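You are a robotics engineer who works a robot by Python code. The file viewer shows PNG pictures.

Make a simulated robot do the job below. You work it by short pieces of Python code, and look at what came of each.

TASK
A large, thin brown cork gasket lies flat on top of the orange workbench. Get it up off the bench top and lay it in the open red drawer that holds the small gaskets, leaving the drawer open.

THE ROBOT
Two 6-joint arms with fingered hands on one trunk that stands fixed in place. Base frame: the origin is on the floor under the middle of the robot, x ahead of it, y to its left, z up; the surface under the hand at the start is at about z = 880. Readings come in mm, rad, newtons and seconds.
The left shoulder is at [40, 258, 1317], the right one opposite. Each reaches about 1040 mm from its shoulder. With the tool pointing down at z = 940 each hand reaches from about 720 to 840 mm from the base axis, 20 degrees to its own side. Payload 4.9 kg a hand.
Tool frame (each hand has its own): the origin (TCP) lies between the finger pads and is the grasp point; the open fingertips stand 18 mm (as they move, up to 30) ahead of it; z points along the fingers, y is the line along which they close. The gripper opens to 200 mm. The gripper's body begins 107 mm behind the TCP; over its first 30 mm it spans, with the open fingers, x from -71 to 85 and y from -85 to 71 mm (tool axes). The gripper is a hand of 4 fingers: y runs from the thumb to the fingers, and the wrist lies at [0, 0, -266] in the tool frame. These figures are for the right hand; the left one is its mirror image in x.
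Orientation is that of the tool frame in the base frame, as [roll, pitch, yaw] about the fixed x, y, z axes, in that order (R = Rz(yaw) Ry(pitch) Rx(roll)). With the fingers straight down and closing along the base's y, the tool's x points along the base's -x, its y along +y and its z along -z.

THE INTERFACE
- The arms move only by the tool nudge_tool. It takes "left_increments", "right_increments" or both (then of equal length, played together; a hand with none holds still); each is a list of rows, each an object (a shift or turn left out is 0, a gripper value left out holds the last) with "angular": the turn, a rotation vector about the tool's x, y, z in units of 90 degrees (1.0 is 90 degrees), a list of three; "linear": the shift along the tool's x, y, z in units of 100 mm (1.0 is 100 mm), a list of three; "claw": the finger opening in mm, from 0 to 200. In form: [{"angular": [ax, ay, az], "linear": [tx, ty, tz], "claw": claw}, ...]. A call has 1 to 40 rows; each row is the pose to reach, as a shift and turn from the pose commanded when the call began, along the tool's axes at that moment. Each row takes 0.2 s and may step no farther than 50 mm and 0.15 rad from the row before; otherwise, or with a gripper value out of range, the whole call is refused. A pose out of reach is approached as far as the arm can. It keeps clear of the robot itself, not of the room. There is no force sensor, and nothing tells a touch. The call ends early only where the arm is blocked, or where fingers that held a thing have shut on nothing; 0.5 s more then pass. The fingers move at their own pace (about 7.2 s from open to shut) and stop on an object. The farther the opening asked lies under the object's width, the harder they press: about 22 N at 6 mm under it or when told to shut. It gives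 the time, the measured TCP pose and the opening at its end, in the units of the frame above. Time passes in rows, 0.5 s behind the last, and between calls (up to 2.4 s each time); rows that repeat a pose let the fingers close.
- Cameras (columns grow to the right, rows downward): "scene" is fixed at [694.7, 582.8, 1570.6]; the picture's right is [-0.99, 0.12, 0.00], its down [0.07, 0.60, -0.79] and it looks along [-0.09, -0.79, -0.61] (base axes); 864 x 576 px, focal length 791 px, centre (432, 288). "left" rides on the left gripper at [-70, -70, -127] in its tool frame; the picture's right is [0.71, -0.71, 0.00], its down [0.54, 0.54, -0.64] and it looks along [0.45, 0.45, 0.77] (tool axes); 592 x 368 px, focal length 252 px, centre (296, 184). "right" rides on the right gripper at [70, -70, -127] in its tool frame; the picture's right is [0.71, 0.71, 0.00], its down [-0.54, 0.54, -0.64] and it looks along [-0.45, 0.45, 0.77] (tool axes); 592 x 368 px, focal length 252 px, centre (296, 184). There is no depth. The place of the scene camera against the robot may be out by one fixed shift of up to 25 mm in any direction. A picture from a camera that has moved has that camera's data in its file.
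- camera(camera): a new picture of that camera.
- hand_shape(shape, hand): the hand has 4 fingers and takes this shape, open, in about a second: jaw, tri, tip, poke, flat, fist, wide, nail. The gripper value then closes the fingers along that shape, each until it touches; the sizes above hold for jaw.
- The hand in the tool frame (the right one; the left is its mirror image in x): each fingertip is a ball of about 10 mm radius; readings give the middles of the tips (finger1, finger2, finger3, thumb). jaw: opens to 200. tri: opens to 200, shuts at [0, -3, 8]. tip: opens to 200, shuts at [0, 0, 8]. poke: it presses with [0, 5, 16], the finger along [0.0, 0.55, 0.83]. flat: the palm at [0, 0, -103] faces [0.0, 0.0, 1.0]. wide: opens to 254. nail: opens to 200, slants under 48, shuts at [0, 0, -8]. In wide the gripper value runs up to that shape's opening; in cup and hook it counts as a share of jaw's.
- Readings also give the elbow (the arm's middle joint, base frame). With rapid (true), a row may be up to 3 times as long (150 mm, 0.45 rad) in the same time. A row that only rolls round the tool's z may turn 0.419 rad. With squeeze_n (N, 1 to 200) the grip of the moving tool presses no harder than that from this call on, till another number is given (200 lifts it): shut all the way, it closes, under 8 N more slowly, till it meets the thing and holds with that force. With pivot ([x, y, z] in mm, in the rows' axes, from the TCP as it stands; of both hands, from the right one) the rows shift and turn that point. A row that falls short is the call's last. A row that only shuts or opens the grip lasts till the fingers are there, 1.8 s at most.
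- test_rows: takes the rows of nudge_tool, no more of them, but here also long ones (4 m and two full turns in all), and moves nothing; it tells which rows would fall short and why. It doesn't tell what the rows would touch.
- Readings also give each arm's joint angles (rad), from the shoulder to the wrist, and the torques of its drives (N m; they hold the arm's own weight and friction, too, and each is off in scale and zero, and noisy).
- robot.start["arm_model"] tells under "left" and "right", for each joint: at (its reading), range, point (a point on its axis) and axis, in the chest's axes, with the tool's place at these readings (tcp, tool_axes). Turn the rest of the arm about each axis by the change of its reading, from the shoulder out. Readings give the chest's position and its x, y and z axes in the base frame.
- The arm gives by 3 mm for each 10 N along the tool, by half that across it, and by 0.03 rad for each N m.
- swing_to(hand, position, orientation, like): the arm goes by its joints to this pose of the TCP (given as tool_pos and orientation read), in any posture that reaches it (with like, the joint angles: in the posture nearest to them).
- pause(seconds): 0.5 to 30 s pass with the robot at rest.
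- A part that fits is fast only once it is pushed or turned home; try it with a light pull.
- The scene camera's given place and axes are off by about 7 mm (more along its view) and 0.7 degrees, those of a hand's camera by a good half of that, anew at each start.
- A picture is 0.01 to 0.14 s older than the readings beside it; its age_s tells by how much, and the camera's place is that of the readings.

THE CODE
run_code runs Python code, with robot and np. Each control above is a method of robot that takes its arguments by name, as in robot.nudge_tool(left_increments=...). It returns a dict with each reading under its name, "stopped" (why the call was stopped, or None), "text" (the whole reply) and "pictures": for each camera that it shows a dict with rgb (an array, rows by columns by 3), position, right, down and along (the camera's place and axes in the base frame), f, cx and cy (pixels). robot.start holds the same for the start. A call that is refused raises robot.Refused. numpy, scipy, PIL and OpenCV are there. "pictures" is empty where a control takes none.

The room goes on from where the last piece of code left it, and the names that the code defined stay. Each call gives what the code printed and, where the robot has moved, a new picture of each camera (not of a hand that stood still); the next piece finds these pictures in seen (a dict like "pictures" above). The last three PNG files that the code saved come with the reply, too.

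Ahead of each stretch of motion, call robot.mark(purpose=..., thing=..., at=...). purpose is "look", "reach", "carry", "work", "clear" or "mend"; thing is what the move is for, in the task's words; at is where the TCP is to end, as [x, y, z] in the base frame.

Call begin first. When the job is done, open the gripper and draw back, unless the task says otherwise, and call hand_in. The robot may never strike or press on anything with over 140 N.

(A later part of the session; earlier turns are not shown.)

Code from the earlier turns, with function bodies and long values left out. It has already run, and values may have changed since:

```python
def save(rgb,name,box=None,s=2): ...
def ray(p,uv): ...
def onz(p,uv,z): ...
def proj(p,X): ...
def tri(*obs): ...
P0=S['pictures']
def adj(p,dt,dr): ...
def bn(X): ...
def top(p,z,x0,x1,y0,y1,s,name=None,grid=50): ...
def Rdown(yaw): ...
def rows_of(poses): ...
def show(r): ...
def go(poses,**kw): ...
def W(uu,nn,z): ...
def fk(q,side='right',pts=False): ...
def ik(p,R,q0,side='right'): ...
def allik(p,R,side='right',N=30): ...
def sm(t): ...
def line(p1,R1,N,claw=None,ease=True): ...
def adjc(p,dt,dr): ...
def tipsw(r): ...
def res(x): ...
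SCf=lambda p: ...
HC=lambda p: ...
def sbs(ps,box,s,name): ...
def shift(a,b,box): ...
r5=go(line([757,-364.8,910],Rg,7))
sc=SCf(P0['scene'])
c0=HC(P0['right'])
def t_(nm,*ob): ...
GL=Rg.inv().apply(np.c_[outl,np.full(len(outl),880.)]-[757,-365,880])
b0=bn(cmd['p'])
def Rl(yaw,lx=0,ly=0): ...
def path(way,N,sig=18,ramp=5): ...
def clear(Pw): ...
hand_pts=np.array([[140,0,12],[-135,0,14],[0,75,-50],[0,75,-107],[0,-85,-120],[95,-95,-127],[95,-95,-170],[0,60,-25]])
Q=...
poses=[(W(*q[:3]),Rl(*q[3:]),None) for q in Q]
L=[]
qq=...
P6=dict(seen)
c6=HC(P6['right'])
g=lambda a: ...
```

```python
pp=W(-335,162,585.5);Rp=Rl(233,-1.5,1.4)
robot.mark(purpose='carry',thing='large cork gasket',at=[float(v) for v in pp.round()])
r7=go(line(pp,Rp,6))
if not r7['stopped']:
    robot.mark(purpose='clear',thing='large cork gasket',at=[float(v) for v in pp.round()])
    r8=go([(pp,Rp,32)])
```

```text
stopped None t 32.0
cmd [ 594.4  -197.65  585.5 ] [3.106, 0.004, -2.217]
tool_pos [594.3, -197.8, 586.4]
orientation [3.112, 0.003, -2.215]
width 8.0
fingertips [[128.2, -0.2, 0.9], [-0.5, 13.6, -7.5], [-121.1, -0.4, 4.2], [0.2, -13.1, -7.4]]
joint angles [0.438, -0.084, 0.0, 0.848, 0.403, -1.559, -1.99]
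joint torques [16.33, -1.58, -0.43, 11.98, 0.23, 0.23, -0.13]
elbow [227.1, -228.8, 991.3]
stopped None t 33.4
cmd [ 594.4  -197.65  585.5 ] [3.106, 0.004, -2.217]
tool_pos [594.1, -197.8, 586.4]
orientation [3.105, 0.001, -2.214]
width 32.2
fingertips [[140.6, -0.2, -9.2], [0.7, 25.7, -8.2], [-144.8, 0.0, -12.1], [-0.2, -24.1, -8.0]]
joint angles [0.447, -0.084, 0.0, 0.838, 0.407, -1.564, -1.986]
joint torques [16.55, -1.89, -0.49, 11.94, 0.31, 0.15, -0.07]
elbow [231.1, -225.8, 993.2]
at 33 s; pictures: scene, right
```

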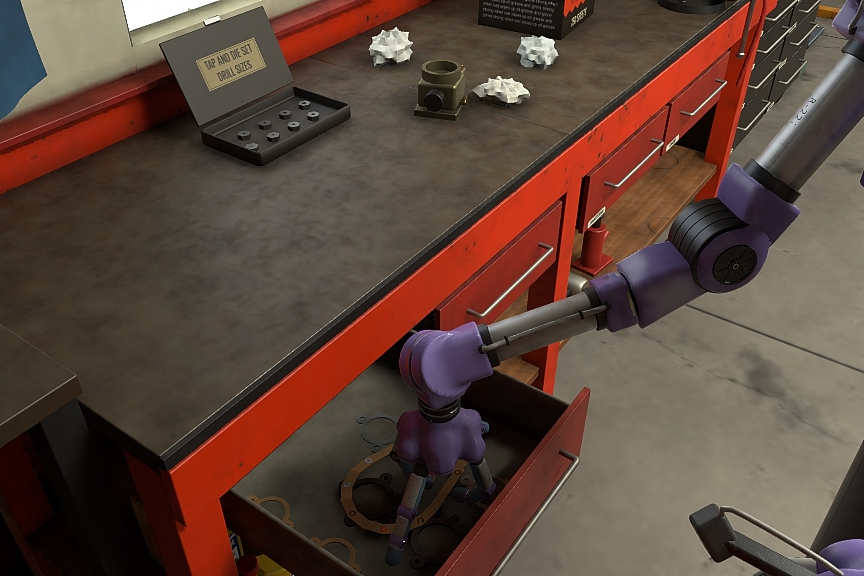

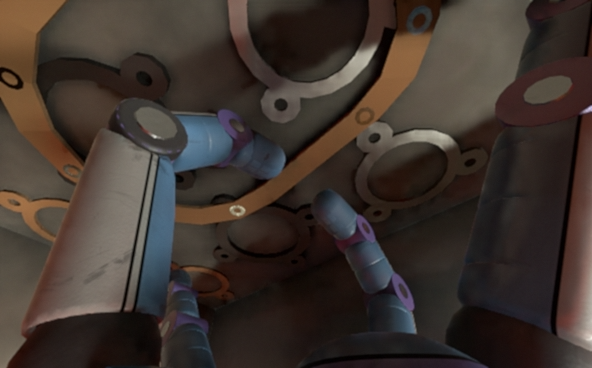

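```python
Q=path([[-335,162,585.5,233,-1.5,1.4],[-335,172,700,233,1,1.5],[-340,180,880,233,6,5]],14,14,4)
poses=[(W(*q[:3]),Rl(*q[3:]),70 if q[2]>720 else None) for q in Q]
hp=np.vstack([hand_pts,[[157,0,0],[-157,0,0]]])
print([clear(p+R.apply(hp)) for p,R,_ in poses])
t=robot.test_rows(right_increments=rows_of(poses))['text'];print(t)
if t.startswith('every row'):
    robot.mark(purpose='clear',thing='large cork gasket',at=[float(v) for v in poses[-1][0].round()])
    r9=go(poses)
    p=robot.camera(camera='scene')['pictures']['scene']
    sbs([{'rgb':g(P0['scene']['rgb'])},{'rgb':g(p['rgb'])}],(220,320,610,576),2,'a.png')
    d=np.abs(np.asarray(p['rgb']).astype(int)-np.asarray(P0['scene']['rgb']).astype(int)).max(-1);save(np.clip(d*4,0,255),'b.png',s=1.5)
```

```text
[(34, 'bench'), (33, 'bench'), (33, 'front'), (30, 'front'), (31, 'front'), (40, 'R'), (48, 'bench'), (49, 'bench'), (57, 'bench'), (74, 'bench'), (95, 'bench'), (112, 'bench'), (123, 'bench'), (129, 'bench')]
every row is in reach
right fingertips at the last pose, as now bent (base frame): [[493.0, -302.0, 870.0], [556.0, -174.0, 887.0], [663.0, -75.0, 911.0], [597.0, -205.0, 889.0]]
stopped None t 36.6
cmd [ 577.76 -189.15  880.  ] [-3.11, 0.133, -2.214]
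tool_pos [577.5, -189.9, 881.6]
orientation [-3.111, 0.129, -2.217]
width 70.4
fingertips [[145.6, 0.9, -13.1], [0.4, 44.9, 6.9], [-145.7, 0.0, -13.2], [-0.4, -45.7, 6.9]]
joint angles [0.325, -0.141, 0.0, 1.763, 1.026, -2.623, -1.4]
joint torques [14.79, -3.48, -0.1, 11.68, 0.42, 0.44, -0.12]
elbow [189.5, -208.6, 979.6]
at 37 s; pictures: scene, right, a.png, b.png
```

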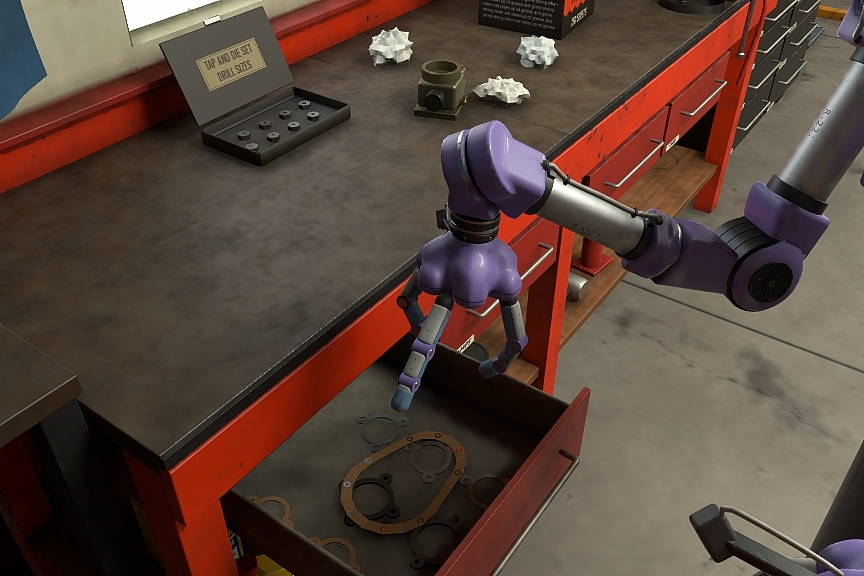

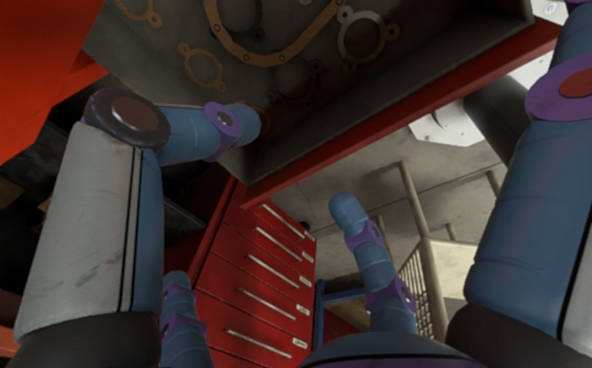

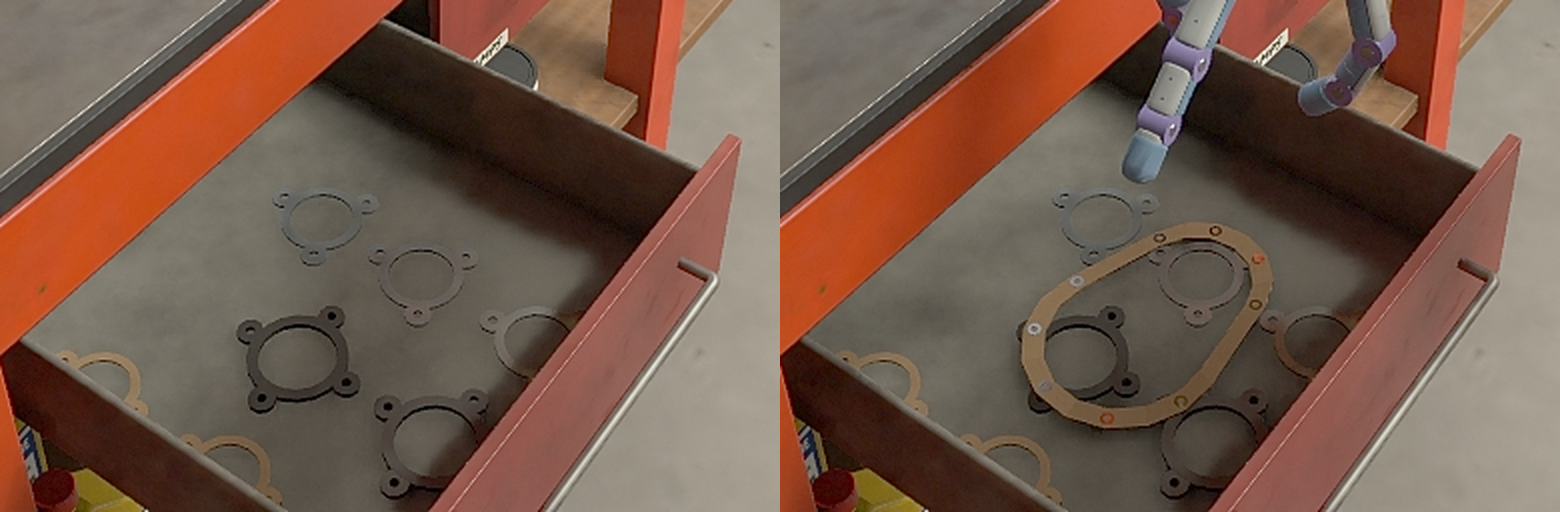

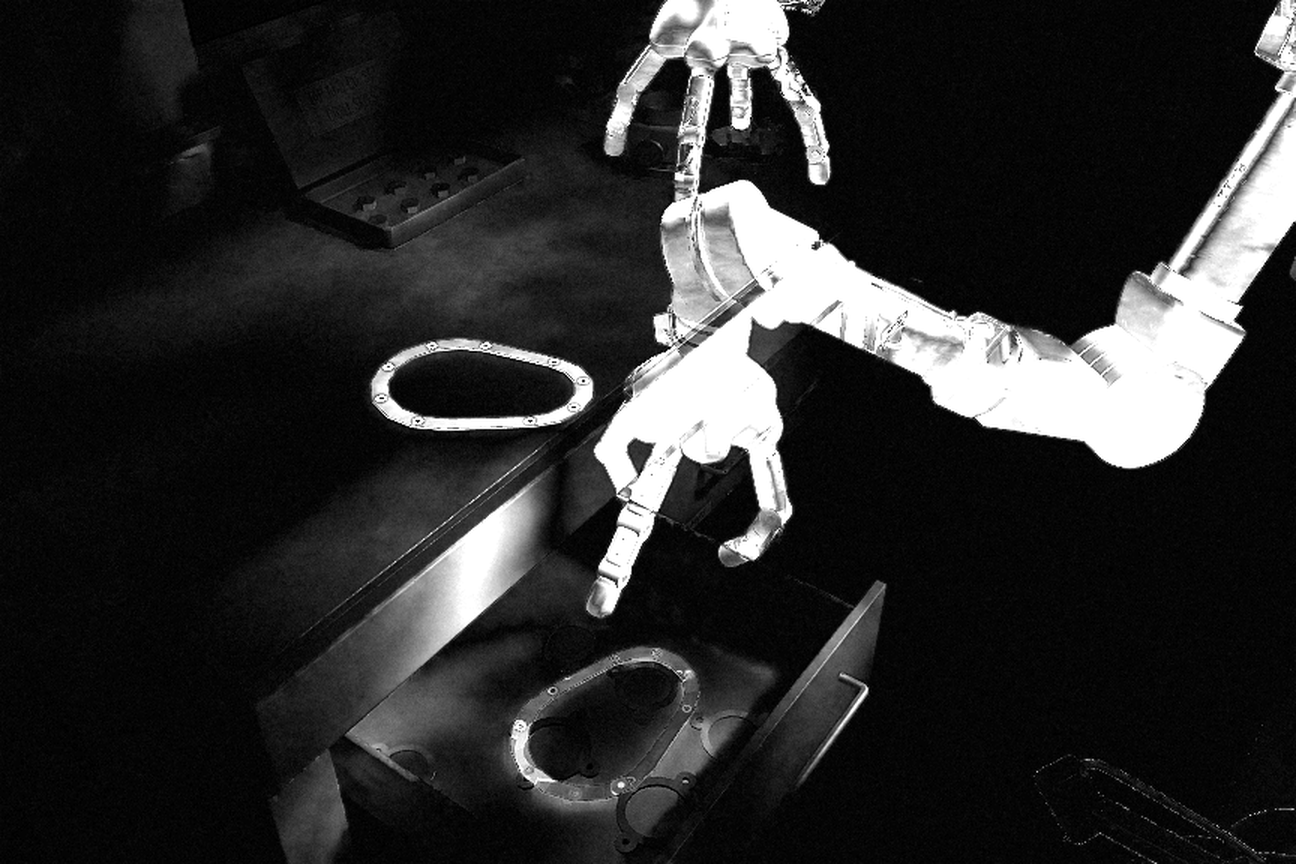

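Request:
hand_in()

```text
Handed in.
```

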